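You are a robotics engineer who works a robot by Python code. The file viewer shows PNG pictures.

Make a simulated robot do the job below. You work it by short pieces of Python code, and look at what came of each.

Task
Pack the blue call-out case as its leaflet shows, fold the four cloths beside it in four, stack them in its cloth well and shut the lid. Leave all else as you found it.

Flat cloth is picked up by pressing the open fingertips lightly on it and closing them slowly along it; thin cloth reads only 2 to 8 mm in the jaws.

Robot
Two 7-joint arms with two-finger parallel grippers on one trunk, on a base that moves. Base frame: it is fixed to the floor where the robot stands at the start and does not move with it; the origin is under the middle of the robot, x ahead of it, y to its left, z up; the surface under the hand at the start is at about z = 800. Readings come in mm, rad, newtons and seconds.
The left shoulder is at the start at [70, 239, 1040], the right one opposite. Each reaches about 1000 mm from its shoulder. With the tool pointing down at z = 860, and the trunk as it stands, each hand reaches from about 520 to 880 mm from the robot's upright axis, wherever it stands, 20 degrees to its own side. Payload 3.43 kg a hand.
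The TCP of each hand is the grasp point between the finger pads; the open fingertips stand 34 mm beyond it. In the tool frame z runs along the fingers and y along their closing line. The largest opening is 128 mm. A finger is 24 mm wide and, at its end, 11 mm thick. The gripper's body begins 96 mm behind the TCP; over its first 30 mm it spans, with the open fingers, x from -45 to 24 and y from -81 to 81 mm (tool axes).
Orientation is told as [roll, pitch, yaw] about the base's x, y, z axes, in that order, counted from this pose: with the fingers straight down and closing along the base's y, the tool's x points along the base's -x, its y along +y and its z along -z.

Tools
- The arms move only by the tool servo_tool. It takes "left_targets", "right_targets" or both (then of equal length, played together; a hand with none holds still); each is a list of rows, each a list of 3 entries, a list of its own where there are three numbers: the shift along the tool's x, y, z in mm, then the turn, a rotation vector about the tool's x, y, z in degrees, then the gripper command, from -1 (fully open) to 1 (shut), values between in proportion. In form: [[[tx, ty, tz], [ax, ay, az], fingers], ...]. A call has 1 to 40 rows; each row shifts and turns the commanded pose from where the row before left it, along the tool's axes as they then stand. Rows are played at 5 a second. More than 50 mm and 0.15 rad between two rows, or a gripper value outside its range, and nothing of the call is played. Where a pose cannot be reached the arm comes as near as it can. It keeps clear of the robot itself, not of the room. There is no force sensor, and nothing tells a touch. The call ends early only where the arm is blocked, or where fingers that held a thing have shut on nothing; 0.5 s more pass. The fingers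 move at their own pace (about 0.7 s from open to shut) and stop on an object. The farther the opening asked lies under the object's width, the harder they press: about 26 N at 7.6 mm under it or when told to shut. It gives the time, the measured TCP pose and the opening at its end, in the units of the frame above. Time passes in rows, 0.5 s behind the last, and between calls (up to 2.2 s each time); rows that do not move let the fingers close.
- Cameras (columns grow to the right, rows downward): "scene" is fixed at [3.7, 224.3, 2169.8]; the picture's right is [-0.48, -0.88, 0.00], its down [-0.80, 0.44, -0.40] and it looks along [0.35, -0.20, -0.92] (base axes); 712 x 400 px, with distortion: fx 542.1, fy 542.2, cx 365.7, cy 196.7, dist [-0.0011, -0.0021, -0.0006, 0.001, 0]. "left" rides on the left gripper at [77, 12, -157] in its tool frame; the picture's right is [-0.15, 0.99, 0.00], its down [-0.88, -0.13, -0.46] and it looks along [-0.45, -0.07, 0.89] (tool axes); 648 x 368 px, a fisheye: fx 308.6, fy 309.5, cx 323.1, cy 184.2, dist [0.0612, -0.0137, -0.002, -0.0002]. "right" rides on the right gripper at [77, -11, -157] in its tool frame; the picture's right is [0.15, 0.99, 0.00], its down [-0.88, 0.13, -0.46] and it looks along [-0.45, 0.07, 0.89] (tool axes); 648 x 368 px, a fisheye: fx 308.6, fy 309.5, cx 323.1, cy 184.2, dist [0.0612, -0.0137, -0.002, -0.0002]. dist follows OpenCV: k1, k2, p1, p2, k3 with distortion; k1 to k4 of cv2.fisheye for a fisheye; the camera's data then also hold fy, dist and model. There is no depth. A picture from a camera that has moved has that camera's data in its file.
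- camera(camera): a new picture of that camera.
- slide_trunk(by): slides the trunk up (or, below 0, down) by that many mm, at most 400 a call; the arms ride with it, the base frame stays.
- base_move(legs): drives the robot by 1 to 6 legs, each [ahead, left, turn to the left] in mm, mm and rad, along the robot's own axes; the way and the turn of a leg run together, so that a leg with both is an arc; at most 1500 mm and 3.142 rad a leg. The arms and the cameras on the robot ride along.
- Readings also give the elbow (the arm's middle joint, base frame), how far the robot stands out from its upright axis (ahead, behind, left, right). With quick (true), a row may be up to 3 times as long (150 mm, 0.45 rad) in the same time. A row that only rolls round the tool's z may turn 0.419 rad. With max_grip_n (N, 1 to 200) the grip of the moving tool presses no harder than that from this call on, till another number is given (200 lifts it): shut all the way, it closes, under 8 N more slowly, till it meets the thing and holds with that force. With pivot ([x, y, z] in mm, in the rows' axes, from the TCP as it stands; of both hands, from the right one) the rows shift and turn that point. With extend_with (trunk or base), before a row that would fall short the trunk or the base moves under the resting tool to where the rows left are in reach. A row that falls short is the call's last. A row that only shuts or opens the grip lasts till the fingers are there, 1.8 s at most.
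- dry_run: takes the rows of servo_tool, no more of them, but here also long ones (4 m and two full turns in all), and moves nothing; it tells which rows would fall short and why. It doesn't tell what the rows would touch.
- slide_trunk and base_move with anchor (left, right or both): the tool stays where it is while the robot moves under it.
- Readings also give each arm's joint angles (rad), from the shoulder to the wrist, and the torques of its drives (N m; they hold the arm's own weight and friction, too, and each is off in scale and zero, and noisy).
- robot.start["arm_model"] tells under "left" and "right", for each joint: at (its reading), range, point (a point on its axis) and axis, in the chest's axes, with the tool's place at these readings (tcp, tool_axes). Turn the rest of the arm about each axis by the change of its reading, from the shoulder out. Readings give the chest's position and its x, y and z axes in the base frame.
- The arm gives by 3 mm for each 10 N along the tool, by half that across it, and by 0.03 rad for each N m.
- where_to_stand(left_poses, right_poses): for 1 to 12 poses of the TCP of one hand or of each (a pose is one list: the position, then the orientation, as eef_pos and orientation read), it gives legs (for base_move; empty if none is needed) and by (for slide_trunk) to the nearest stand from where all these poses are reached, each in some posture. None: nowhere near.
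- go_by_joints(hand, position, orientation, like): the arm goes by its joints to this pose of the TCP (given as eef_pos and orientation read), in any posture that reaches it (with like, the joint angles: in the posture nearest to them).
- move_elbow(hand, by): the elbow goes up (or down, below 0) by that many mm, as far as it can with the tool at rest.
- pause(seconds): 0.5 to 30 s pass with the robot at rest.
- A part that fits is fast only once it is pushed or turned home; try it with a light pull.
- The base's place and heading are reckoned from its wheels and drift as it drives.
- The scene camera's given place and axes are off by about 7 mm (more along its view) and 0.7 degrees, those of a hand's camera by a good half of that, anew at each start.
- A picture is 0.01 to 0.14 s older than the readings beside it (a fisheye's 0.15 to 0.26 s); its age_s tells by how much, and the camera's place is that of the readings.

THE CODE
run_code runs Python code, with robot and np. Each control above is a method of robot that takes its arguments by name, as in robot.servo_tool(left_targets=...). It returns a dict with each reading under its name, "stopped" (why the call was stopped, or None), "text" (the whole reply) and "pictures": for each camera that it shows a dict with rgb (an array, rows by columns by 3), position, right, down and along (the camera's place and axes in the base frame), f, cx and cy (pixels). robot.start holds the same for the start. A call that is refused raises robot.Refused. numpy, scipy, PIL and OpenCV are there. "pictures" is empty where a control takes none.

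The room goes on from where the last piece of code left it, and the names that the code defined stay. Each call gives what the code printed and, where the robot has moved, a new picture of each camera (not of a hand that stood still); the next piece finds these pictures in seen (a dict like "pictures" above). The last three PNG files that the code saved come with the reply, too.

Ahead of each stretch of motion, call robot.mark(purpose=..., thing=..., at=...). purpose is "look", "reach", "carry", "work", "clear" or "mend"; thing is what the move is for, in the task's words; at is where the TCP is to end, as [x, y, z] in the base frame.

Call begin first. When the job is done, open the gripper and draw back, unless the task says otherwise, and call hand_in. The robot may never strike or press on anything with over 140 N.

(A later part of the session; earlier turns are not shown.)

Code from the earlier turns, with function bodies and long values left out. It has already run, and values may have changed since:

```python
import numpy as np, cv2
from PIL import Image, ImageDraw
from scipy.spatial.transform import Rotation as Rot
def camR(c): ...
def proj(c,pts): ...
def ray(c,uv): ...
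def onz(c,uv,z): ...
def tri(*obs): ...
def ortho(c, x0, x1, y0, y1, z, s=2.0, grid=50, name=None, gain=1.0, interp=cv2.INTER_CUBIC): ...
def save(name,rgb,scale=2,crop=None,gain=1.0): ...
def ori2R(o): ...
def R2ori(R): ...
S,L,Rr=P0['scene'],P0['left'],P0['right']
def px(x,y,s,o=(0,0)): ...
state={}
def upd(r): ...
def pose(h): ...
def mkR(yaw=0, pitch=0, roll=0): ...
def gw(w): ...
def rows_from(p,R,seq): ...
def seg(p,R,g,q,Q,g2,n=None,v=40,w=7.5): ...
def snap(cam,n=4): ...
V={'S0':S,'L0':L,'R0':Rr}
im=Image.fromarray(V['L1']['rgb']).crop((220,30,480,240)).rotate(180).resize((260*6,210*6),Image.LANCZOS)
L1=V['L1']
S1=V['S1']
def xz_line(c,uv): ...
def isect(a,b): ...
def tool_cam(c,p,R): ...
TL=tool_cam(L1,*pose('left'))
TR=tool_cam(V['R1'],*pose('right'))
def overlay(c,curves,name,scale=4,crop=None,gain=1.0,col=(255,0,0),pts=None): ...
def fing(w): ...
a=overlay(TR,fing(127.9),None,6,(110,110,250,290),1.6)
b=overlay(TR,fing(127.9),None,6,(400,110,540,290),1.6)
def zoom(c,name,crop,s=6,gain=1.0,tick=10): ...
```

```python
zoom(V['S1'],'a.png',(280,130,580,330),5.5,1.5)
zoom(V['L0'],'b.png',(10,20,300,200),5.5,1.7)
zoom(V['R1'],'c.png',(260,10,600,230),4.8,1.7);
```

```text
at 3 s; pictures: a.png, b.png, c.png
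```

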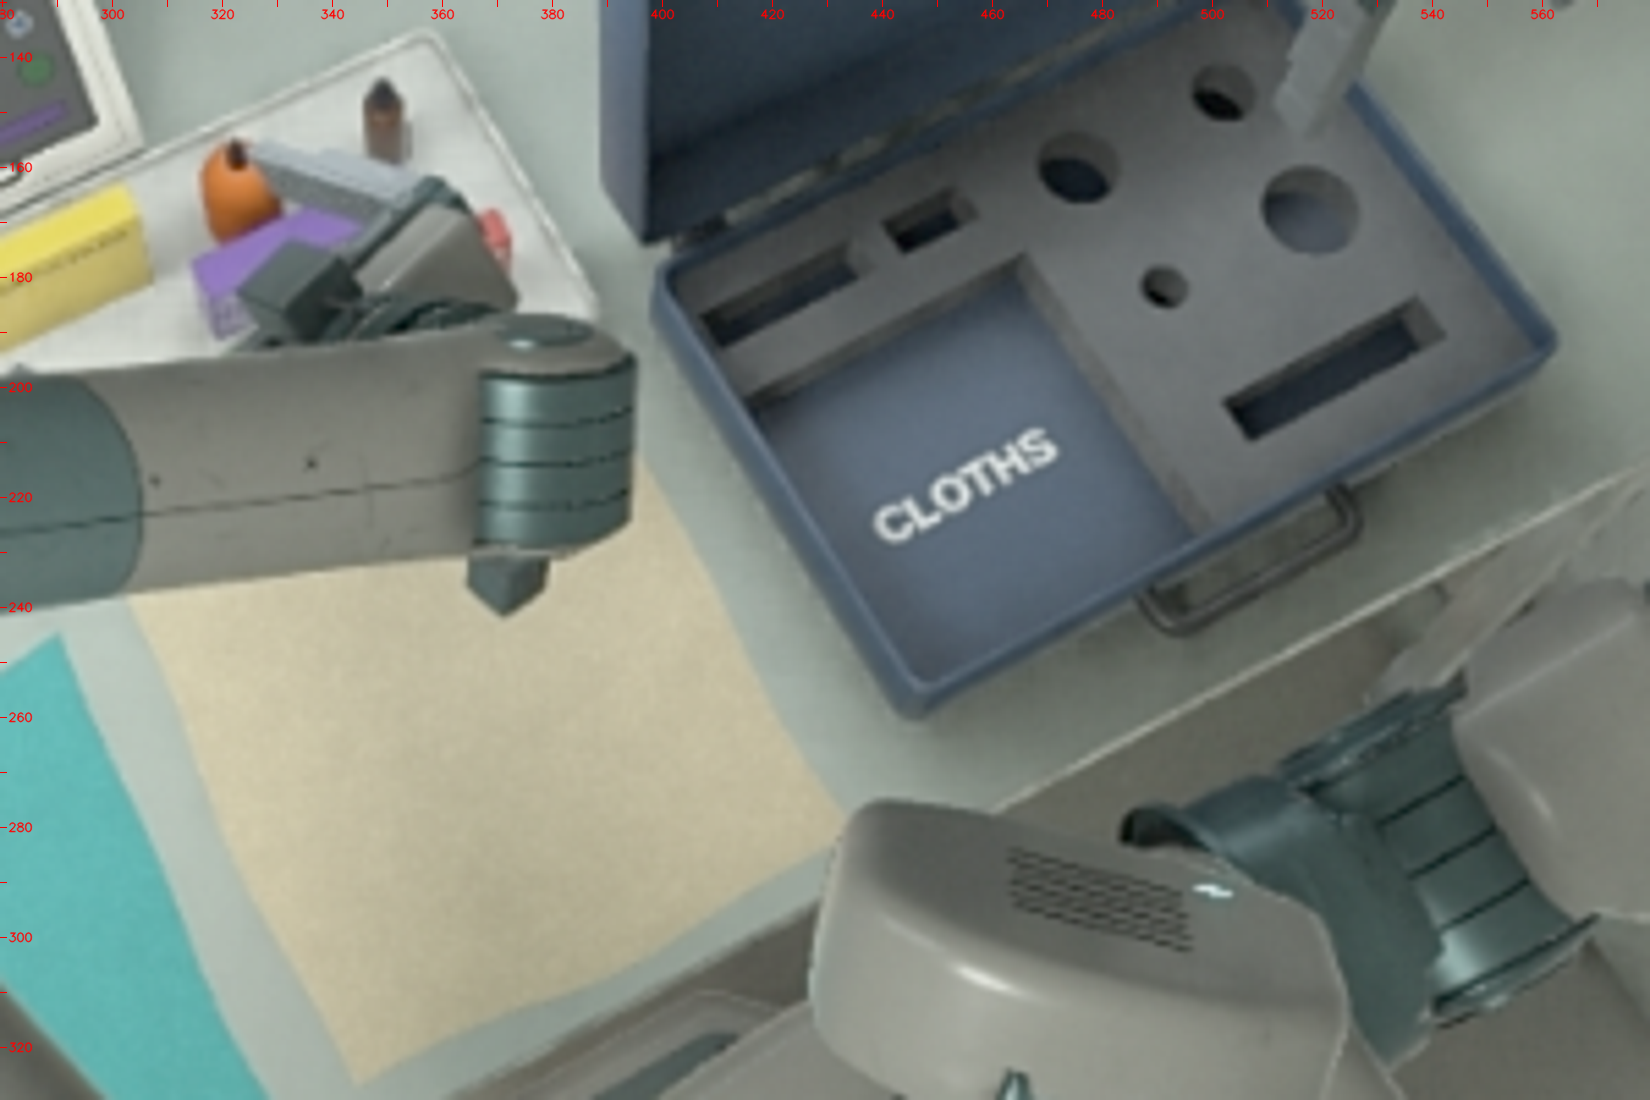

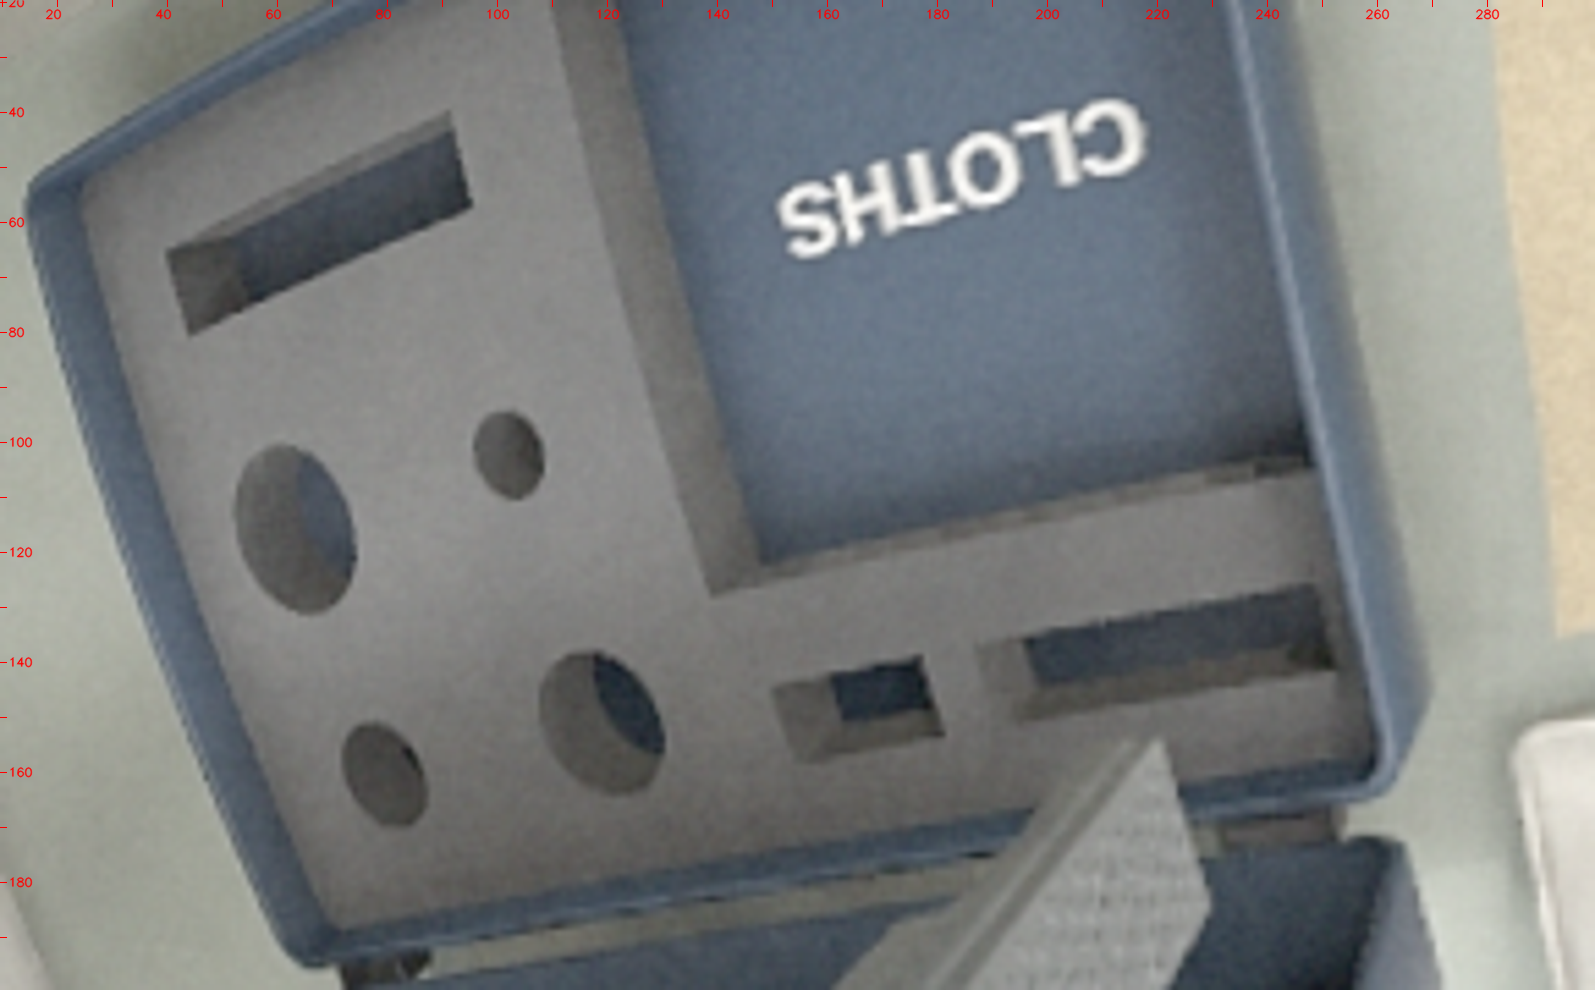

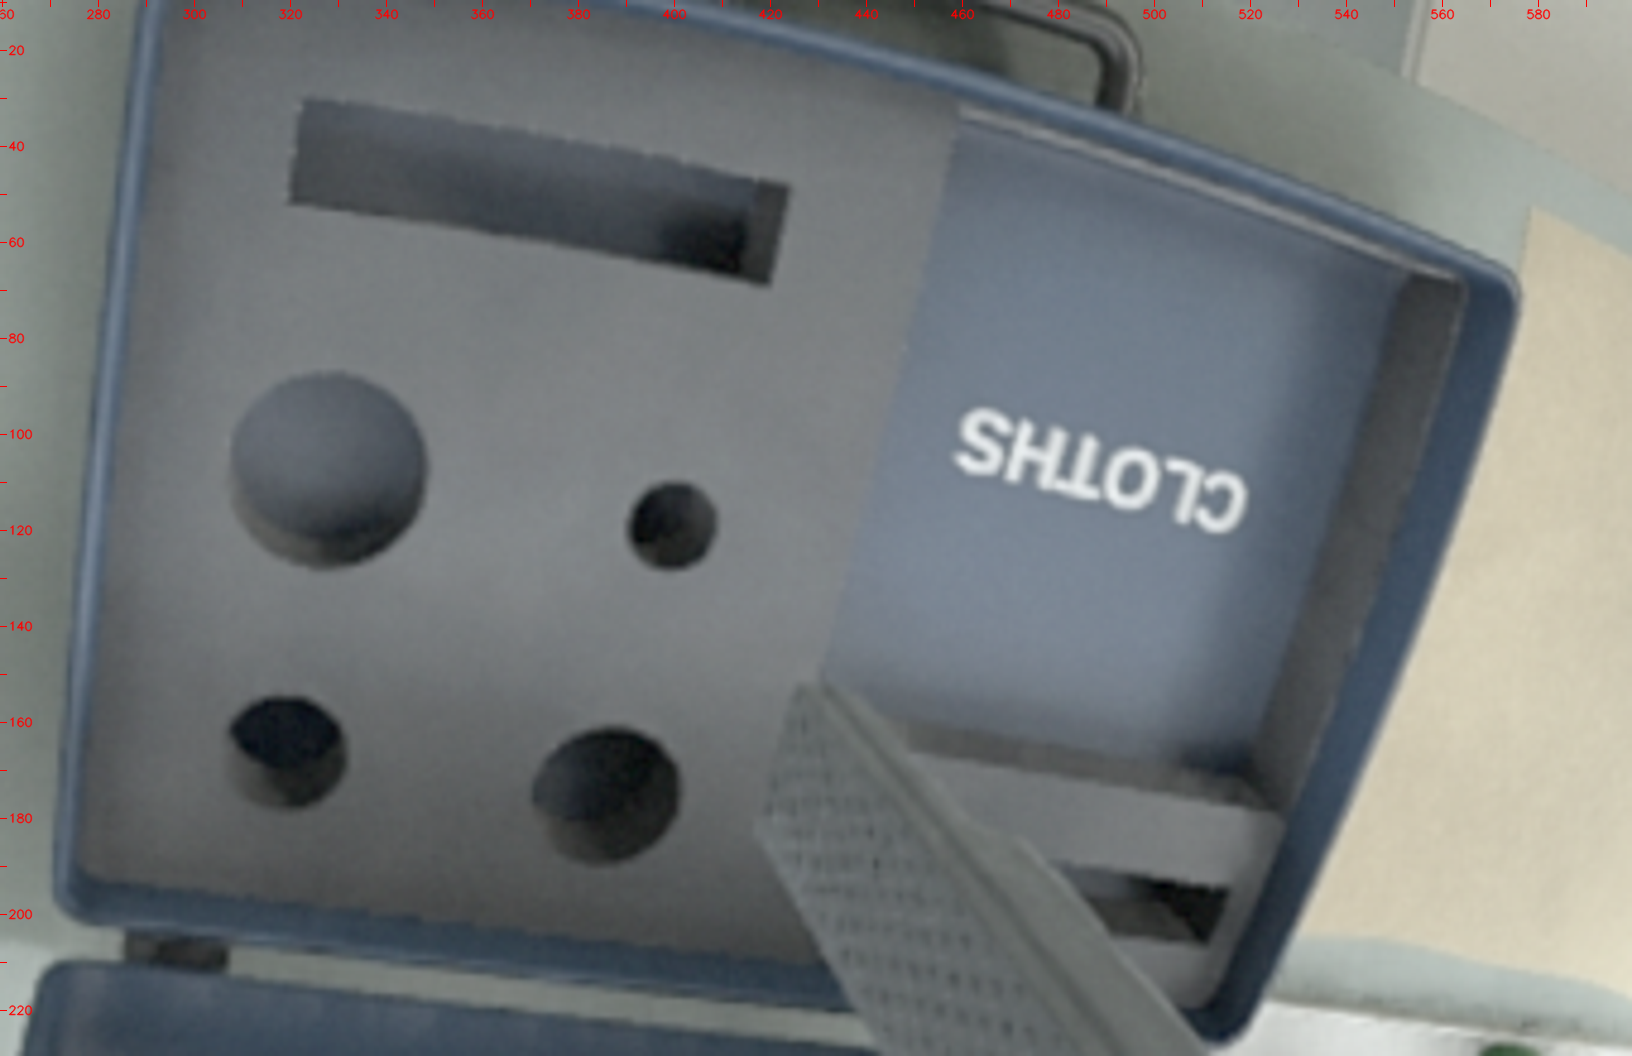

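```python
from scipy.optimize import least_squares
OBS=[]  # (name, view, uv, sigma)
def add(view,s,o,d,sig=0.5):
    for k,(x,y) in d.items(): OBS.append((k,view,px(x,y,s,o),sig))
add('L0',6,(270,110),{'red.tNR':(244,488),'red.tNL':(438,470),'red.tFL':(449,545),'red.tFR':(253,568),'red.bNR':(251,380),'red.bNL':(425,361),
 'pur.tNR':(394,620),'pur.tNL':(888,563),'pur.tFL':(887,648),'pur.tFR':(405,707),'pur.bNL':(836,467),'yel.tNR':(967,773),'yel.tFR':(968,845),
 'p.otip':(736,870),'p.btip':(389,889),'t.beFR':(138,157),'t.beFL':(1213,63),'t.teFR':(1338,42)})
add('L1',6,(90,0),{'pur.tNR':(313,70),'pur.tNL':(936,42),'pur.tFL':(932,127),'pur.tFR':(338,153),'yel.tNR':(991,306),'yel.tNL':(1428,318),'yel.tFL':(1412,381),'yel.tFR':(992,367),'yel.bNR':(995,31),'yel.bNL':(1387,52),'p.otip':(711,372),'p.btip':(322,362),'p.wtop':(1485,90)})
add('R1',8,(500,200),{'red.tNL':(390,457),'red.tFL':(343,528),'red.bNL':(262,303),'pur.tNL':(569,594),'pur.tFL':(527,656),'pur.bNL':(466,463),'yel.tNL':(768,778),'yel.tFL':(733,833),'yel.tNR':(578,792),'yel.tFR':(548,843),'yel.bNL':(613,595),'p.wtop':(908,581),'p.gtop':(691,421),'t.beFL':(855,166),'t.teFR':(928,164)})
add('S1',6,(130,100),{'yel.tFL':(856,459),'yel.tFR':(1037,378),'yel.tNR':(1055,412),'yel.tNL':(873,494),'yel.bNL':(897,566),'yel.bNR':(1067,487),'p.otip':(1158,334),'p.btip':(1317,265),'pur.tFL':(1108,464),'pur.tNL':(1126,503)})
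add('S1',5.5,(280,130),{'f.big':(1310,210),'f.small':(1164,287),'f.white':(1224,92),'f.orange':(1079,167),'spur.tFL':(1223,402),'spur.tNL':(1252,442),'spur.tFR':(1418,294),'spur.tNR':(1448,335),'sred.tFL':(882,222),'sred.tNL':(904,254),'sred.tFR':(954,185),'sred.tNR':(979,216),'syel.tFL':(697,319),'syel.tNL':(720,350),'syel.tFR':(851,241),'syel.tNR':(875,272),'f.well':(1025,253),'p.O':(953,494),'t.teFR':(60,633),'t.beNL':(360,1085)})
add('L0',5.5,(10,20),{'f.big':(296,529),'f.small':(509,455),'f.white':(385,774),'f.orange':(602,723),'spur.tNR':(164,251),'spur.tNL':(451,110),'spur.tFL':(473,206),'spur.tFR':(189,338),'sred.tNR':(771,687),'sred.tNL':(921,655),'sred.tFL':(945,736),'sred.tFR':(799,764),'syel.tNR':(973,646),'syel.tNL':(1315,583),'syel.tFL':(1336,669),'syel.tFR':(1003,722),'f.well':(712,596),'p.O':(988,170)})
add('R1',4.8,(260,10),{'f.big':(328,470),'f.small':(672,526),'f.white':(286,753),'f.orange':(606,796),'spur.tNR':(304,97),'spur.tNL':(791,184),'spur.tFL':(771,288),'spur.tFR':(288,203),'syel.tNL':(1231,888),'syel.tFL':(1206,945),'p.O':(1130,478),'t.beNR':(1532,206)})
add('S0',2.5,(0,0),{'t.blFL':(131,602),'t.blFR':(367,500),'t.blNR':(443,711),'t.blNL':(193,828),'t.puFL':(211,859),'t.puFR':(464,741),'t.puNR':(552,986),'t.teFL':(496,721),'t.teNL':(588,963),'t.beFL':(757,594),'t.beFR':(974,493),'p.wtop':(724,508),'p.gtop':(817,497)},0.7)
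add('L0',2.5,(0,0),{'t.teFL':(1528,284),'t.puFR':(1558,278),'t.blNR':(1553,326)},0.7)
add('L1',2.5,(0,0),{'t.blNR':(1357,10),'t.blNL':(1523,104),'t.blFL':(1317,238),'t.puFL':(1556,79)},0.7)
add('L1',6,(130,110),{'g.+-':(545,268),'g.--':(597,450)},0.6); add('L1',6,(400,110),{'g.++':(100,105),'g.-+':(105,305)},0.6)
add('R1',6,(110,110),{'g.+-':(742,101),'g.--':(738,298)},0.6); add('R1',6,(400,110),{'g.++':(157,258),'g.-+':(100,432)},0.6)
add('L1',2.5,(0,0),{'s.o-':(276,748),'s.i-':(453,749),'s.i+':(1064,697),'s.o+':(1302,650)},0.8)
add('R1',2.5,(0,0),{'s.o-':(342,630),'s.i-':(573,672),'s.i+':(1159,721),'s.o+':(1333,721)},0.8)
X={'scene':np.zeros(6),'left':np.zeros(6),'right':np.zeros(6),'zt':np.array([800.]),'zf':np.array([844.]),'ztray':np.array([803.]),'cyaw':np.zeros(1),
 'red':np.array([555,-92,0,42,20,866.]),'pur':np.array([600,-22,0,112,22,860.]),'yel':np.array([646,88,0,80,20,875.]),
 'spur':np.array([298,-425,116,26.]),'sred':np.array([455,-298,46,22.]),'syel':np.array([455,-220,88,22.]),
 'fing':np.array([0.,12,64,34]),'scr':np.array([24.,-105,70,40])}
PRI={'scene':(np.zeros(6),np.array([7,7,10,.7,.7,.7])),'left':(np.zeros(6),np.array([3,3,3,.4,.4,.4])),'right':(np.zeros(6),np.array([3,3,3,.4,.4,.4])),'zt':(800,3),'fing':(np.array([0.,12,64,34]),np.array([.5,1,1.5,1])),'scr':(np.array([24.,-105,70,40]),np.array([5,10,20,20]))}
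def cal(c,XX=None,vn=None):
    XX=XX or X; d=dict(c); e=XX[c['cam']]; M=camR(c)
    U,_,Vt=np.linalg.svd(M); M=U@Vt
    pos=np.asarray(c['position'])+M.T@e[:3]; M=Rot.from_rotvec(np.radians(e[3:])).as_matrix().T@M
    if vn and 'v.'+vn in XX:
        e=XX['v.'+vn]; pos=pos+e[:3]; M=M@Rot.from_rotvec(np.radians(e[3:])).as_matrix().T
    d['position']=pos; d['right'],d['down'],d['along']=M
    return d
def boxc(cx,cy,yaw,Ly,Wx,z,code):
    sx=1 if code[0]=='F' else -1; sy=1 if code[1]=='L' else -1; a=np.radians(yaw)
    return np.array([cx+np.cos(a)*sx*Wx/2-np.sin(a)*sy*Ly/2, cy+np.sin(a)*sx*Wx/2+np.cos(a)*sy*Ly/2,z])
def point(n,XX):
    a,b=n.split('.')
    if a=='p': return XX[n]
    if a=='t': return np.r_[XX[n],XX['zt']+1]
    if a=='f': return np.r_[XX[n],XX['zf']]
    if a=='g':
        f=XX['fing']; return np.array([f[0]+(f[1] if b[0]=='+' else -f[1]),f[2]*(1 if b[1]=='+' else -1),f[3]])
    if a=='s':
        f=XX['scr']; return np.array([f[0],(f[2] if b[0]=='o' else f[3])*(1 if b[1]=='+' else -1),f[1]])
    if a in('red','pur','yel'):
        q=XX[a]; return boxc(*q[:5],q[5] if b[0]=='t' else XX['ztray'][0],b[1:])
    q=XX[a]; return boxc(q[0],q[1],XX['cyaw'][0],q[2],q[3],XX['zf'][0],b[1:])
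def initpts():
    for n in set(o[0] for o in OBS):
        if n in X: continue
        ob=[(cal(V[v]),uv) for k,v,uv,s in OBS if k==n]
        if n[:2]=='p.': X[n]=tri(*ob)[0]
        elif n[:2]=='t.': X[n]=onz(*ob[0],800)[:2]
        elif n[:2]=='f.': X[n]=onz(*ob[0],844)[:2]
    for v in set(o[1] for o in OBS):
        if V[v]['cam']!='scene' and 'v.'+v not in X:
            X['v.'+v]=np.zeros(6); PRI['v.'+v]=(np.zeros(6),np.array([.6,.6,.6,.1,.1,.1]))
def resid(XX):
    out=[]; cs={v:cal(V[v],XX,v) for v in set(o[1] for o in OBS)}
    ts={v:tool_cam(cal(V[v],XX),*V[v]['tool']) for v in cs if 'tool' in V[v]}
    for n,v,uv,s in OBS:
        c=ts[v] if n[:2] in('g.','s.') else cs[v]
        out.append((proj(c,point(n,XX))-uv)/s)
    return out
def solve(extra=None,keys=None):
    keys=keys or list(X); sz=np.cumsum([0]+[len(X[k]) for k in keys])
    def un(x):
        d=dict(X); d.update({k:x[sz[i]:sz[i+1]] for i,k in enumerate(keys)}); return d
    def f(x):
        XX=un(x); o=resid(XX)+[np.atleast_1d((XX[k]-m)/s) for k,(m,s) in PRI.items()]
        if extra: o+=extra(XX)
        return np.concatenate(o)
    s=least_squares(f,np.concatenate([X[k] for k in keys]),loss='soft_l1',f_scale=2,x_scale='jac',max_nfev=25)
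    X.update(un(s.x)); sd=np.sqrt(np.diag(np.linalg.pinv(s.jac.T@s.jac)))
    return {k:sd[sz[i]:sz[i+1]] for i,k in enumerate(keys)}
initpts(); SD=solve()
np.set_printoptions(precision=2,suppress=True,linewidth=160)
for k in sorted(X): print(k,X[k],SD[k])
rs=resid(X); print('rms',np.sqrt(np.mean(np.square(rs))))
for o,e in zip(OBS,rs):
    if np.linalg.norm(e)>1.8: print(o[:2],e*o[3])
```

```text
cyaw [0.08] [0.2]
f.big [ 375.87 -472.29] [1.23 0.92]
f.orange [ 452.29 -384.7 ] [1.26 0.86]
f.small [ 376.36 -384.57] [1.19 0.82]
f.well [ 425.96 -334.85] [1.3  0.99]
f.white [ 451.95 -472.48] [1.29 0.94]
fing [ 0.02 11.64 65.38 33.88] [0.47 0.18 0.49 0.96]
left [ 2.13  0.16  3.73 -0.07  0.09 -0.14] [0.39 0.76 1.14 0.16 0.1  0.08]
p.O [ 342.68 -242.76  807.  ] [1.22 0.81 1.64]
p.btip [643.69 -91.38 879.77] [2.25 0.94 2.2 ]
p.gtop [536.28  33.44 859.39] [1.76 1.91 2.06]
p.otip [643.12 -11.05 889.14] [2.25 0.81 2.09]
p.wtop [563.16 125.17 886.8 ] [1.77 1.14 1.73]
pur [599.46 -24.81  -0.91 115.11  22.76 854.77] [1.46 0.7  0.3  0.63 0.55 1.45]
red [554.84 -89.09  -1.94  42.43  19.73 861.22] [1.31 0.67 0.73 0.6  0.67 1.48]
right [-3.54  1.96 -0.27  0.1  -0.23  0.38] [0.42 0.78 1.18 0.17 0.11 0.09]
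scene [-2.82  4.37  5.41 -0.27  0.59 -0.07] [5.64 6.21 3.63 0.25 0.23 0.1 ]
scr [  22.94 -105.29   54.4    29.79] [1.14 1.31 1.05 0.58]
spur [ 300.24 -432.25  117.76   25.41] [1.15 0.76 0.56 0.45]
sred [ 463.6  -303.45   44.95   21.48] [1.2  0.73 0.76 0.66]
syel [ 463.49 -220.02   88.8    20.88] [1.18 0.66 0.73 0.58]
t.beFL [494.47 132.37] [1.49 1.23]
t.beFR [ 485.58 -127.51] [1.41 0.97]
t.beNL [232.1  143.85] [1.79 1.66]
t.beNR [ 223.21 -115.19] [1.55 1.75]
t.blFL [804.98 712.99] [3.3  3.97]
t.blFR [795.71 455.22] [3.37 2.99]
t.blNL [544.44 726.33] [2.44 3.7 ]
t.blNR [535.21 467.97] [1.88 2.45]
t.puFL [505.37 720.61] [2.32 3.63]
t.puFR [496.77 462.22] [1.95 2.56]
t.puNR [236.71 475.54] [2.34 2.57]
t.teFL [500.24 426.3 ] [1.92 2.44]
t.teFR [491.64 167.47] [1.52 1.29]
t.teNL [239.2  437.52] [2.31 2.47]
v.L0 [ 0.14  0.29 -0.11 -0.   -0.02  0.03] [0.54 0.53 0.53 0.08 0.08 0.08]
v.L1 [-0.02 -0.17  0.2   0.06  0.   -0.01] [0.57 0.56 0.57 0.09 0.09 0.08]
v.R1 [-0.11 -0.14 -0.1  -0.03  0.04  0.  ] [0.56 0.59 0.56 0.09 0.09 0.09]
yel [642.22  88.62  -1.4   86.9   19.21 883.45] [1.59 0.9  0.4  0.58 0.66 1.38]
zf [835.48] [1.35]
zt [800.91] [1.58]
ztray [805.89] [1.54]
rms 0.5946005541495772
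('yel.tNR', 'L0') [0.46 0.93]
('yel.tNR', 'L1') [0.99 0.05]
('yel.tFL', 'L1') [-1.04 -0.64]
('pur.tNL', 'R1') [ 0.21 -0.98]
('yel.tFR', 'R1') [-1.67  0.79]
at 3 s; pictures: none, as the robot has not moved
```

```python
AM=robot.start['arm_model']
def fk(h,q,full=False):
    m=AM[h]; T=np.eye(4); pts=[]; axs=[]
    for i in range(7):
        a=np.array(m['axis'][i]); a/=np.linalg.norm(a); o=np.array(m['point'][i])
        pts.append(T[:3,:3]@o+T[:3,3]); axs.append(T[:3,:3]@a)
        Rj=Rot.from_rotvec(a*(q[i]-m['at'][i])).as_matrix(); J=np.eye(4); J[:3,:3]=Rj; J[:3,3]=o-Rj@o
        T=T@J
    p=T[:3,:3]@np.array(m['tcp'])+T[:3,3]; A=np.array(m['tool_axes']).T; U,_,Vt=np.linalg.svd(A); R=T[:3,:3]@(U@Vt)
    return (p,R,np.array(pts),np.array(axs)) if full else (p,R)
def chest(): return np.array(state['chest position'],float),np.array(state['chest axes'],float).T
cp,cR=chest()
for h in('left','right'):
    p,R,pts,axs=fk(h,state[h+'_joint angles'],True)
    print(h,cp+cR@p,state[h+'_eef_pos'],R2ori(cR@R),(cp+pts@cR.T).round(),np.linalg.norm(pts[3]-pts[1]),np.linalg.norm(pts[5]-pts[3]))
def ik(h,p,R,q0,cp,cR=np.eye(3),elb=None,wq=3.0):
    rg=np.array(AM[h]['range']); pc=cR.T@(np.asarray(p)-cp); Rc=cR.T@R
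    def f(q):
        a,B,pts,_=fk(h,q,True)
        o=[a-pc,200*Rot.from_matrix(B@Rc.T).as_rotvec(),wq*(q-q0)]
        if elb is not None: o.append([0.1*((cp+cR@pts[3])[2]-elb)])
        return np.concatenate(o)
    s=least_squares(f,np.clip(q0,rg[:,0]+.03,rg[:,1]-.03),bounds=(rg[:,0]+.02,rg[:,1]-.02),max_nfev=40)
    a,B,pts,_=fk(h,s.x,True)
    return s.x,np.linalg.norm(s.fun[:6]),cp+pts@cR.T
cS,cL0,cL1,cR1=cal(V['S1']),cal(V['L0'],X,'L0'),cal(V['L1'],X,'L1'),cal(V['R1'],X,'R1')
zoom(V['S1'],'a.png',(370,30,580,270),5,1.5)
print('latch',tri((cS,px(1125,215,2.5)),(cL0,px(138,878,2.5))), tri((cS,px(1188,185,2.5)),(cL0,px(83,865,2.5))))
print('lid top-left',tri((cS,(392.5,113)),(cL1,px(5,635,2.5))))
print('rim corners',tri((cS,px(1545,340,5.5,(280,130))),(cL0,px(38,195,5.5,(10,20)))),tri((cS,px(925,692,5.5,(280,130))),(cR1,px(1508,285,4.8,(260,10)))),tri((cS,px(663,272,5.5,(280,130))),(cL0,px(1383,783,5.5,(10,20))),(cR1,px(1230,1038,4.8,(260,10)))))
print('lid low-left',tri((cS,px(647,238,5.5,(280,130))),(cL0,px(1395,845,5.5,(10,20)))))
```

```text
left [ 495.62   72.89 1076.83] [498.7, 71.2, 1075.4] [-0.   -0.87  0.31] [[  70.  164. 1040.]
 [  70.  240. 1040.]
 [ 157.  278. 1126.]
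 [ 371.  337. 1330.]
 [ 372.  226. 1310.]
 [ 323.   18. 1228.]
 [ 363.   31. 1193.]] 429.59670580657814 338.1778537284067
right [ 368.31 -473.26 1038.42] [371.1, -475.3, 1036.0] [0. 0. 0.] [[  70. -163. 1040.]
 [  70. -239. 1040.]
 [  62. -358. 1089.]
 [  76. -632. 1214.]
 [ 178. -598. 1245.]
 [ 368. -473. 1274.]
 [ 368. -473. 1219.]] 429.6327474828322 338.22210190230163
latch (array([ 537.17, -311.82, 1119.68]), [9.785604500179497, 9.785604500179641]) (array([ 550.82, -385.2 , 1107.6 ]), [1.8672624589004225, 1.8672624589004678])
lid top-left (array([ 548.21, -163.66, 1106.7 ]), [5.580407226079186, 5.5804072260789965])
rim corners (array([ 258.16, -519.49,  855.29]), [0.8574615384582898, 0.8574615384584624]) (array([ 255.56, -164.11,  851.34]), [0.4327663762511788, 0.43276637625124786]) (array([ 496.52, -166.12,  854.27]), [0.800267747001497, 1.1294774140651913, 0.3746823161142938])
lid low-left (array([ 516.29, -169.09,  849.8 ]), [1.2976603724665032, 1.2976603724664775])
at 3 s; pictures: a.png
```

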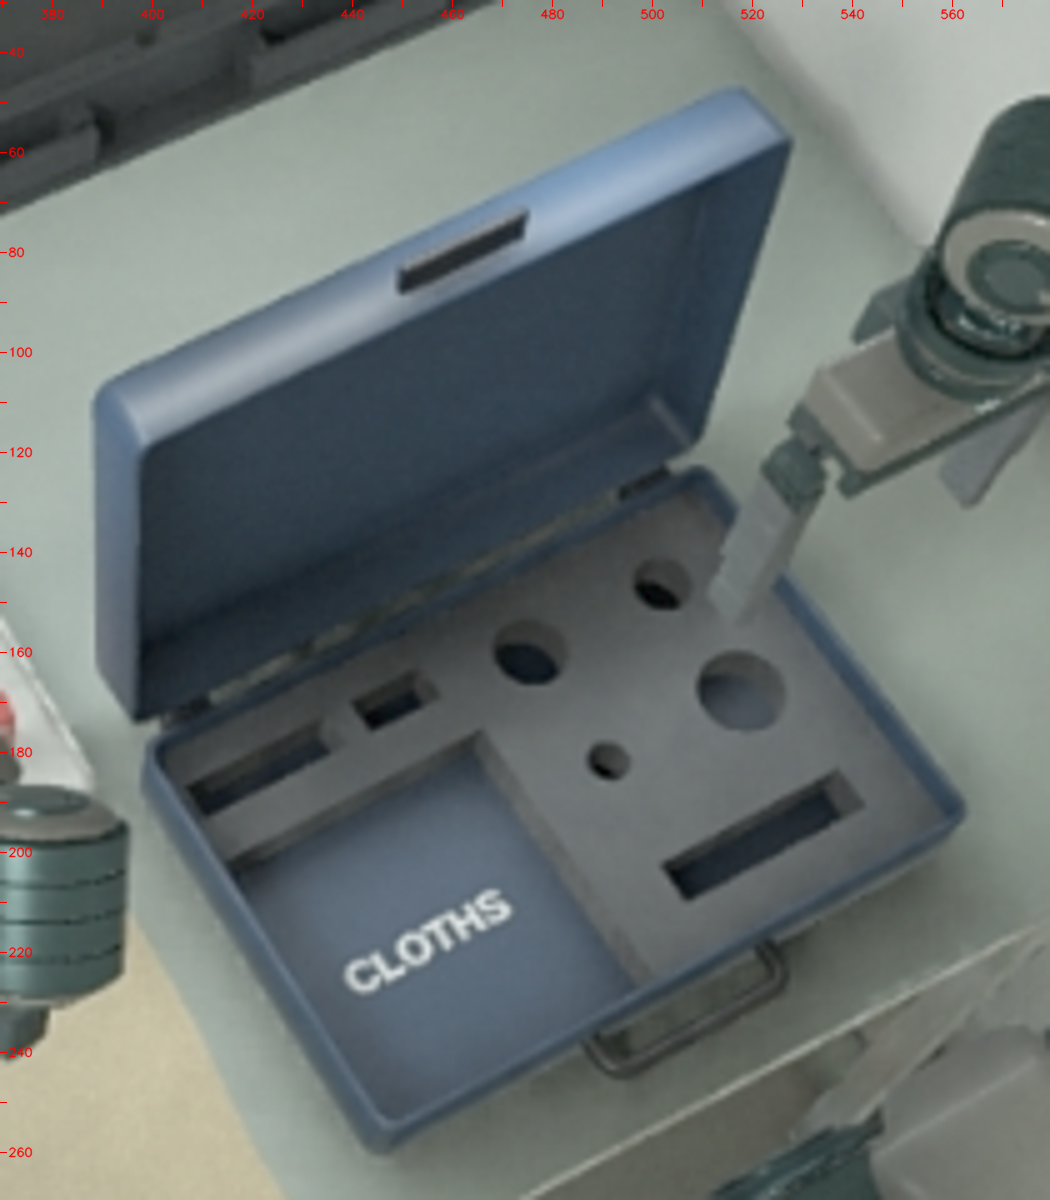

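```python
def onplane(c,uv,ax,val):
    v=ray(c,uv); o=np.asarray(c['position'],float); t=(val-o[ax])/v[...,ax]; return o+v*np.asarray(t)[...,None]
print('lid top front-left',onplane(cS,px(142,447,5,(370,30)),1,-164),'back',onplane(cS,px(97,392,5,(370,30)),1,-164))
print('lid top front-right',onplane(cS,px(792,142,5,(370,30)),1,-522),'back',onplane(cS,px(742,90,5,(370,30)),1,-522))
print('cabinet',[onz(cS,px(*u,2.5),1268) for u in[(805,232),(1340,5)]], 'shelf edge',onz(cS,px(400,400,2.5),1245),onz(cS,px(20,575,2.5),1245))
print('wall',onz(cR1,(128,60),800),onz(cR1,(133,180),800))
tl=tool_cam(cal(V['L1']),*V['L1']['tool'])
for nm,u in [('rail R top',(1358,587)),('rail R',(1440,700)),('rail L',(255,695)),('rail L2',(178,810)),('housing R',(1450,735)),('housing L',(180,832)),('slider R',(1392,567)),('fing step',(1168,373)),('fing step2',(1140,371)),('fing base',(1375,565))]:
    print(nm,onplane(tl,px(*u,2.5),0,23),onplane(tl,px(*u,2.5),0,12))
# silhouette of lid's left side in L0 / L1
for u in [(678,490),(650,680)]: print(ray(cL0,px(*u,2.5)),onplane(cL0,px(*u,2.5),0,560))
for u in [(75,600),(85,300),(150,20)]: print(onplane(cL1,px(*u,2.5),0,565))
cv=[]
def circ(c,r,n=40,ax=(0,0,1)):
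    ax=np.array(ax,float); a=np.cross(ax,[1,0.1,0.2]); a/=np.linalg.norm(a); b=np.cross(ax/np.linalg.norm(ax),a); t=np.linspace(0,2*np.pi,n)
    return np.asarray(c)+r*(np.outer(np.cos(t),a)+np.outer(np.sin(t),b))
for h in('left','right'):
    p,R,pts,axs=fk(h,state[h+'_joint angles'],True); W=cp+pts@cR.T+(np.array(state[h+'_eef_pos'])-cp-cR@p)
    cv.append(np.r_[W[1:],[state[h+'_eef_pos']]])
    for i,rr in[(3,60),(4,50),(5,50),(6,40)]: cv.append(circ(W[i],rr,ax=W[i]-cS['position']))
overlay(cS,cv,'a.png',2.5,None,1.3);
```

```text
lid top front-left [ 534.65 -164.   1103.31] back [ 574.65 -164.   1094.49]
lid top front-right [ 529.2 -522.  1107.2] back [ 568.35 -522.   1102.91]
cabinet [array([ 576.75,   -2.35, 1268.  ]), array([ 562.29, -509.75, 1268.  ])] shelf edge [ 604.32  330.7  1245.  ] [ 601.9   618.83 1245.  ]
wall [ 342.67 -752.96  800.  ] [ 528.47 -761.35  800.  ]
rail R top [ 23.    65.75 -98.2 ] [ 12.    76.73 -86.29]
rail R [  23.     64.3  -115.77] [  12.     74.97 -107.58]
rail L [ 23.   -63.98 -96.48] [ 12.   -80.52 -84.2 ]
rail L2 [  23.    -63.42 -115.88] [  12.    -79.84 -107.71]
housing R [  23.     62.61 -119.83] [  12.     72.92 -112.5 ]
housing L [  23.    -60.77 -118.8 ] [  12.    -76.62 -111.25]
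slider R [ 23.    71.94 -96.25] [ 12.    84.23 -83.92]
fing step [ 23.    69.06 -36.4 ] [ 12.    80.73 -11.38]
fing step2 [ 23.    64.69 -34.11] [12.   75.44 -8.6 ]
fing base [ 23.    70.13 -95.29] [ 12.    82.03 -82.76]
[ 0.45 -0.23 -0.86] [ 560.   -170.75  829.84]
[ 0.64 -0.29 -0.71] [ 560.   -158.99  987.92]
[ 565.   -154.01 1093.57]
[ 565.   -165.16  988.59]
[ 565.   -176.88  851.36]
at 3 s; pictures: a.png
```

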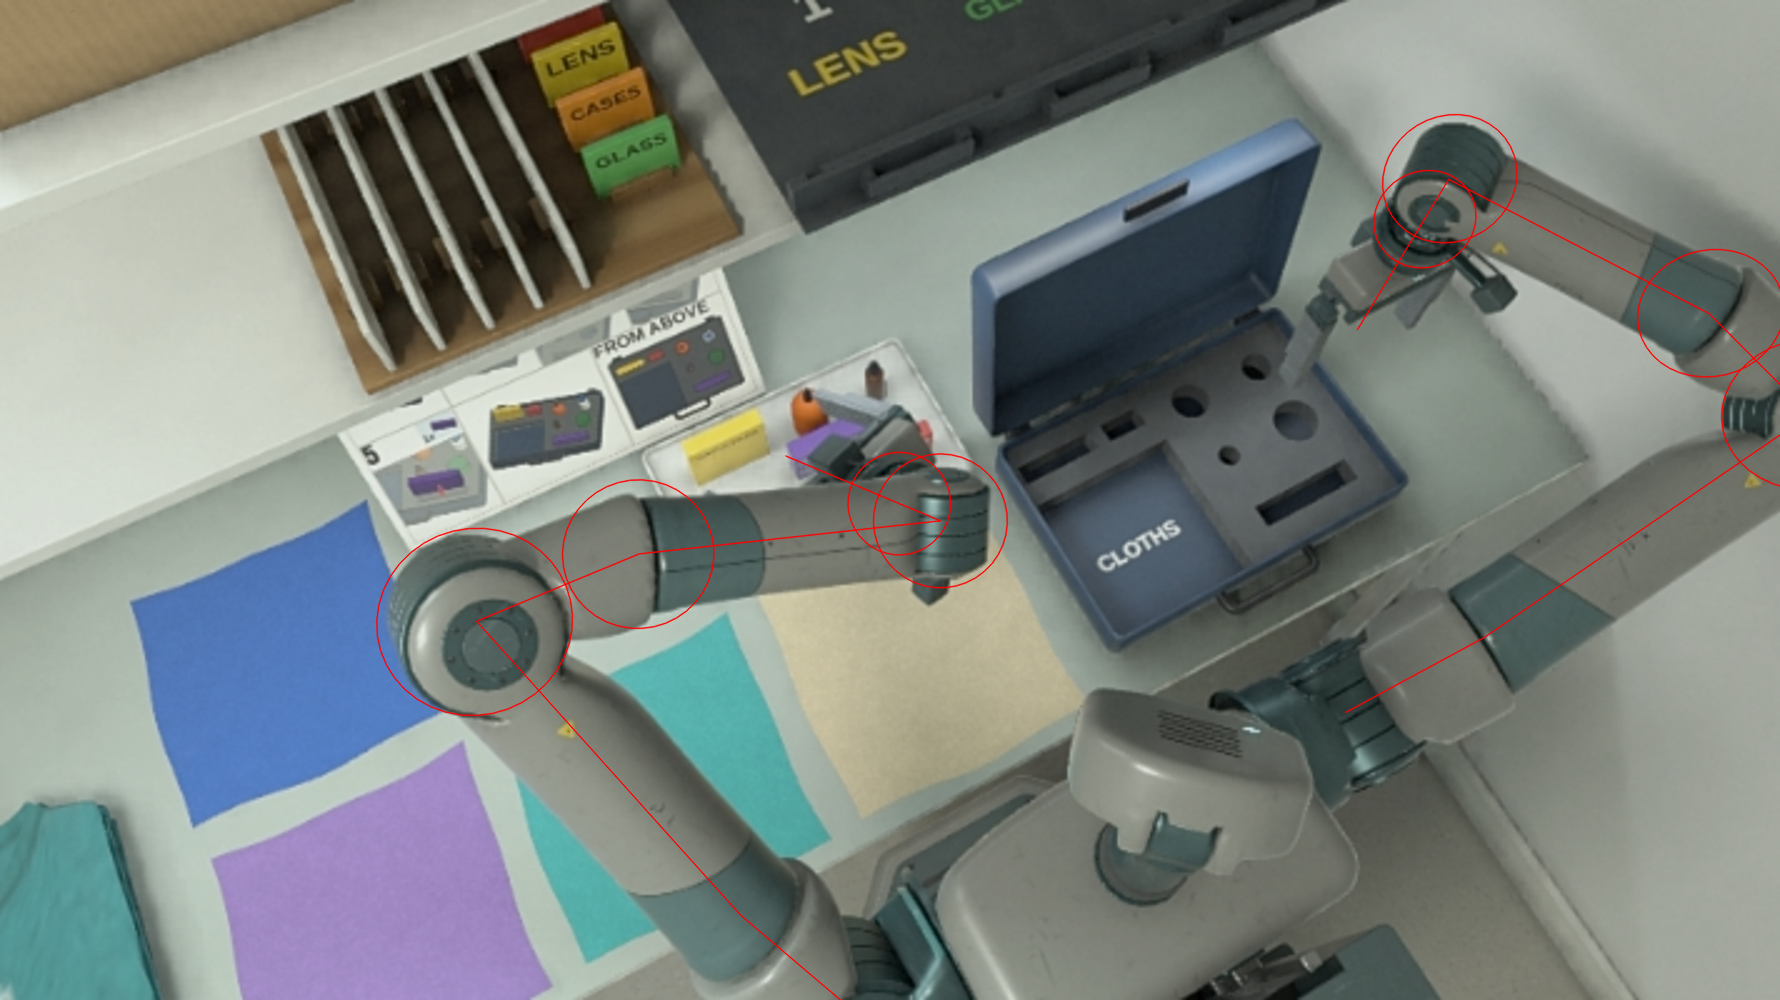

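```python
def boxd(P,lo,hi):
    d=np.maximum(np.array(lo)-P,P-np.array(hi)); return np.linalg.norm(np.maximum(d,0),axis=-1)+np.minimum(d.max(-1),0)
OFF=np.zeros(3)  # shift of the room in the base frame (odometry drift)
LID=[True]
def obst(P):
    P=P-OFF; o={}
    if LID[0]:
        Q=P.copy(); Q[:,0]-=(P[:,2]-850)*0.065
        o['lid']=np.minimum.reduce([boxd(Q,(515,-169,846),(557,-162,1107)),boxd(Q,(515,-523,846),(557,-516,1107)),boxd(Q,(515,-523,1100),(557,-162,1118)),boxd(Q,(551,-523,846),(557,-162,1107)),boxd(Q,(515,-523,846),(557,-162,853))])
    o['shelf']=np.minimum(boxd(P,(600,-760,1240),(930,1300,1800)),boxd(P,(560,-760,1240),(930,5,1800)))
    o['wall']=P[:,1]+752
    Q=P.copy(); Q[:,0]-=(P[:,2]-805)*0.58
    o['leaf']=boxd(Q,(715,10,800),(760,450,1080))*0.86
    o['rim']=np.minimum.reduce([boxd(P,(253,-169,800),(500,-162,854)),boxd(P,(253,-523,800),(500,-516,854)),boxd(P,(253,-523,800),(260,-162,854)),boxd(P,(493,-523,800),(500,-162,854))])
    return o
def grid(xs,ys,zs): return np.array([[x,y,z] for x in xs for y in ys for z in zs],float)
def handpts(h,w):
    s=1 if h=='left' else -1
    body=grid(np.linspace(-45,24,4),np.linspace(-66,66,8),np.linspace(-96,-160,4))
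    sl=grid([-45,-10,24],[-(w/2+17),w/2+17],[-96,-110,-126])
    f=np.r_[grid([-12,12],[-w/2-11,-w/2,w/2,w/2+11],[34,15,-8]),grid([-13,13],[-w/2-18,-w/2,w/2,w/2+18],[-10,-40,-70,-96])]
    cam=grid([60,100],[s*12-18,s*12+18],[-150,-195])
    return np.r_[body,sl,f,cam]
def clear(h,p,R,w,W=None):
    P=p+handpts(h,w)@R.T; rad=np.zeros(len(P))
    P=np.r_[P,[p-R[:,2]*180,p-R[:,2]*236]]; rad=np.r_[rad,40,50]
    if W is not None:
        P=np.r_[P,np.linspace(W[5],W[4],8),np.linspace(W[4],W[3],4),np.linspace(W[3],W[1],8)]; rad=np.r_[rad,np.linspace(36,44,8),np.linspace(46,62,4),np.full(8,62)]
    return {k:int((v-rad).min()) for k,v in obst(P).items()}
def tipTCP(c,ztip,R):
    # TCP for fingertip middle over c (x,y) with the lowest tip corner at ztip
    low=min((R@np.array([sx*12,0,34]))[2] for sx in(1,-1)); m=R@np.array([0,0,24])
    return np.array([c[0]-m[0],c[1]-m[1],ztip-low])
cands={'red':((555,-89),840,mkR(-90,0),36),'redS':((463,-303),840,mkR(-90,0),34),'red+':((555,-89),840,mkR(90,0),36),'red0':((555,-89),840,mkR(0,30),60),
'yel':((642,88),858,mkR(0,20),110),'yelS':((463,-220),858,mkR(0,20),96),'wh':((563,125),846,mkR(0,15),60),'whS':((452,-472),846,mkR(0,15),42),
'or':((643,-11),846,mkR(0,20),70),'br':((643,-91),842,mkR(-35,20),45),'brS':((376,-385),842,mkR(-35,20),45),'purS':((300,-432),838,mkR(0,10),128)}
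for b in [(-100,230,1040),(-100,230,1140),(-60,280,1140)]:
    print(b); q=np.array(state['right_joint angles'])
    for k,(c,zt,R,w) in cands.items():
        p=tipTCP(c,zt,R); q1,e,W=ik('right',p,R,q,np.array(b,float))
        print('  ',k,q1,round(e,1),W[3].round(),clear('right',p,R,w,W))
```

```text
(-100, 230, 1040)
   red [-0.94  2.55  0.64  1.54 -0.97  1.13 -1.01] 0.1 [ 276. -231. 1238.] {'lid': 16, 'shelf': 77, 'wall': 458, 'leaf': 150, 'rim': 66}
   redS [-0.62  2.29  0.18  1.61 -0.94  1.07 -1.41] 0.1 [ 159. -326. 1256.] {'lid': 18, 'shelf': 112, 'wall': 363, 'leaf': 333, 'rim': 2}
   red+ [-0.73  2.55  0.33  2.09 -1.97  0.54 -2.98] 118.5 [ 230. -239. 1290.] {'lid': 13, 'shelf': 80, 'wall': 451, 'leaf': 150, 'rim': 66}
   red0 [-0.83  2.33  0.64  2.03 -1.81  0.81 -1.91] 0.1 [ 212. -304. 1231.] {'lid': 7, 'shelf': 159, 'wall': 385, 'leaf': 155, 'rim': 43}
   yel [-1.13  2.55  1.1   1.71 -1.57  0.99 -2.04] 44.3 [ 309. -223. 1187.] {'lid': 87, 'shelf': 82, 'wall': 466, 'leaf': 80, 'rim': 217}
   yelS [-0.49  2.06  0.38  2.03 -1.49  0.97 -2.42] 0.1 [  93. -380. 1213.] {'lid': 38, 'shelf': 173, 'wall': 309, 'leaf': 276, 'rim': 4}
   wh [-1.13  2.55  1.14  1.88 -1.54  1.06 -1.89] 43.8 [ 308. -223. 1188.] {'lid': 116, 'shelf': 116, 'wall': 467, 'leaf': 142, 'rim': 225}
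   whS [-0.72  1.72  0.75  1.52 -1.56  1.33 -2.98] 26.3 [  41. -427. 1091.] {'lid': 48, 'shelf': 168, 'wall': 214, 'leaf': 454, 'rim': 12}
   or [-1.11  2.55  0.98  1.57 -1.46  1.05 -2.22] 0.1 [ 306. -225. 1190.] {'lid': 52, 'shelf': 86, 'wall': 465, 'leaf': 73, 'rim': 157}
   br [-1.09  2.55  0.91  1.5  -1.49  1.18 -1.7 ] 0.1 [ 304. -226. 1194.] {'lid': 32, 'shelf': 85, 'wall': 463, 'leaf': 91, 'rim': 116}
   brS [ 0.2   1.8  -0.24  2.01 -1.68  1.26 -2.09] 0.1 [ -20. -426. 1135.] {'lid': 107, 'shelf': 242, 'wall': 263, 'leaf': 432, 'rim': 78}
   purS [ 1.2   1.77 -1.11  1.88 -1.51  1.48 -2.98] 8.6 [ -81. -433. 1076.] {'lid': 199, 'shelf': 283, 'wall': 238, 'leaf': 481, 'rim': 9}
(-100, 230, 1140)
   red [-1.1   2.55  0.63  1.56 -1.08  0.98 -0.96] 0.1 [ 304. -231. 1286.] {'lid': 17, 'shelf': 64, 'wall': 458, 'leaf': 150, 'rim': 66}
   redS [-0.81  2.28  0.18  1.62 -1.    0.87 -1.37] 0.1 [ 193. -330. 1313.] {'lid': 18, 'shelf': 112, 'wall': 360, 'leaf': 333, 'rim': 2}
   red+ [-0.93  2.55  0.33  2.01 -2.06  0.49 -2.98] 97.9 [ 274. -238. 1333.] {'lid': 13, 'shelf': 80, 'wall': 451, 'leaf': 150, 'rim': 66}
   red0 [-1.1   2.3   0.71  2.02 -2.09  0.81 -1.74] 0.2 [ 245. -313. 1258.] {'lid': 7, 'shelf': 159, 'wall': 376, 'leaf': 155, 'rim': 43}
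   yel [-1.13  2.55  0.86  1.79 -1.68  0.7  -1.92] 69.7 [ 309. -227. 1280.] {'lid': 99, 'shelf': 82, 'wall': 463, 'leaf': 80, 'rim': 217}
   yelS [-0.73  2.03  0.39  2.05 -1.72  0.83 -2.27] 0.1 [ 124. -385. 1272.] {'lid': 38, 'shelf': 173, 'wall': 304, 'leaf': 276, 'rim': 4}
   wh [-1.13  2.55  0.9   1.94 -1.68  0.76 -1.8 ] 69.6 [ 309. -226. 1281.] {'lid': 130, 'shelf': 113, 'wall': 463, 'leaf': 142, 'rim': 245}
   whS [ 1.66  1.47 -1.76  1.52 -1.66  1.2  -2.98] 23.3 [  44. -430. 1142.] {'lid': 48, 'shelf': 168, 'wall': 214, 'leaf': 454, 'rim': 12}
   or [-1.13  2.55  0.76  1.67 -1.57  0.73 -2.09] 25.1 [ 309. -229. 1277.] {'lid': 59, 'shelf': 77, 'wall': 461, 'leaf': 73, 'rim': 157}
   br [-1.13  2.55  0.71  1.6  -1.58  0.89 -1.57] 21.4 [ 309. -230. 1276.] {'lid': 34, 'shelf': 70, 'wall': 460, 'leaf': 91, 'rim': 116}
   brS [ 0.05  1.72 -0.31  2.01 -1.87  1.11 -2.  ] 0.2 [  -5. -432. 1199.] {'lid': 107, 'shelf': 242, 'wall': 257, 'leaf': 432, 'rim': 78}
   purS [ 0.69  1.81 -0.99  1.88 -1.53  1.08 -2.98] 6.4 [ -66. -430. 1210.] {'lid': 199, 'shelf': 283, 'wall': 238, 'leaf': 481, 'rim': 9}
(-60, 280, 1140)
   red [-0.95  2.55  0.36  1.68 -0.95  0.81 -1.07] 0.1 [ 317. -188. 1329.] {'lid': 23, 'shelf': 52, 'wall': 502, 'leaf': 150, 'rim': 66}
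   redS [-0.71  2.12  0.15  1.64 -1.12  0.96 -1.41] 0.1 [ 179. -321. 1292.] {'lid': 18, 'shelf': 112, 'wall': 369, 'leaf': 333, 'rim': 2}
   red+ [-0.83  2.55  0.12  2.06 -2.15  0.34 -2.98] 88.6 [ 291. -194. 1359.] {'lid': 13, 'shelf': 80, 'wall': 495, 'leaf': 150, 'rim': 66}
   red0 [-1.02  2.14  0.63  2.11 -2.13  0.81 -1.82] 0.2 [ 231. -307. 1250.] {'lid': 7, 'shelf': 159, 'wall': 382, 'leaf': 155, 'rim': 43}
   yel [-1.13  2.55  0.85  1.81 -1.68  0.82 -1.91] 25.4 [ 349. -177. 1279.] {'lid': 110, 'shelf': 60, 'wall': 512, 'leaf': 80, 'rim': 217}
   yelS [-0.51  1.83  0.25  2.07 -1.73  0.94 -2.44] 0.1 [  93. -369. 1230.] {'lid': 38, 'shelf': 173, 'wall': 321, 'leaf': 276, 'rim': 4}
   wh [-1.13  2.55  0.88  1.99 -1.69  0.88 -1.76] 27.5 [ 349. -177. 1280.] {'lid': 134, 'shelf': 90, 'wall': 513, 'leaf': 142, 'rim': 245}
   whS [-0.27  1.73 -0.03  1.55 -1.57  1.   -2.98] 38.9 [  56. -381. 1196.] {'lid': 48, 'shelf': 168, 'wall': 214, 'leaf': 454, 'rim': 12}
   or [-1.06  2.55  0.61  1.73 -1.54  0.7  -2.1 ] 0.1 [ 337. -182. 1299.] {'lid': 73, 'shelf': 56, 'wall': 508, 'leaf': 73, 'rim': 157}
   br [-1.05  2.55  0.55  1.65 -1.54  0.84 -1.58] 0.1 [ 337. -183. 1298.] {'lid': 34, 'shelf': 51, 'wall': 506, 'leaf': 91, 'rim': 116}
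   brS [ 0.2   1.9  -0.65  1.98 -1.77  0.84 -2.1 ] 0.2 [   9. -369. 1263.] {'lid': 107, 'shelf': 242, 'wall': 312, 'leaf': 432, 'rim': 78}
   purS [ 0.73  1.9  -1.11  1.88 -1.56  0.99 -2.98] 26.6 [ -55. -373. 1232.] {'lid': 199, 'shelf': 283, 'wall': 238, 'leaf': 481, 'rim': 9}
at 3 s; pictures: none, as the robot has not moved
```

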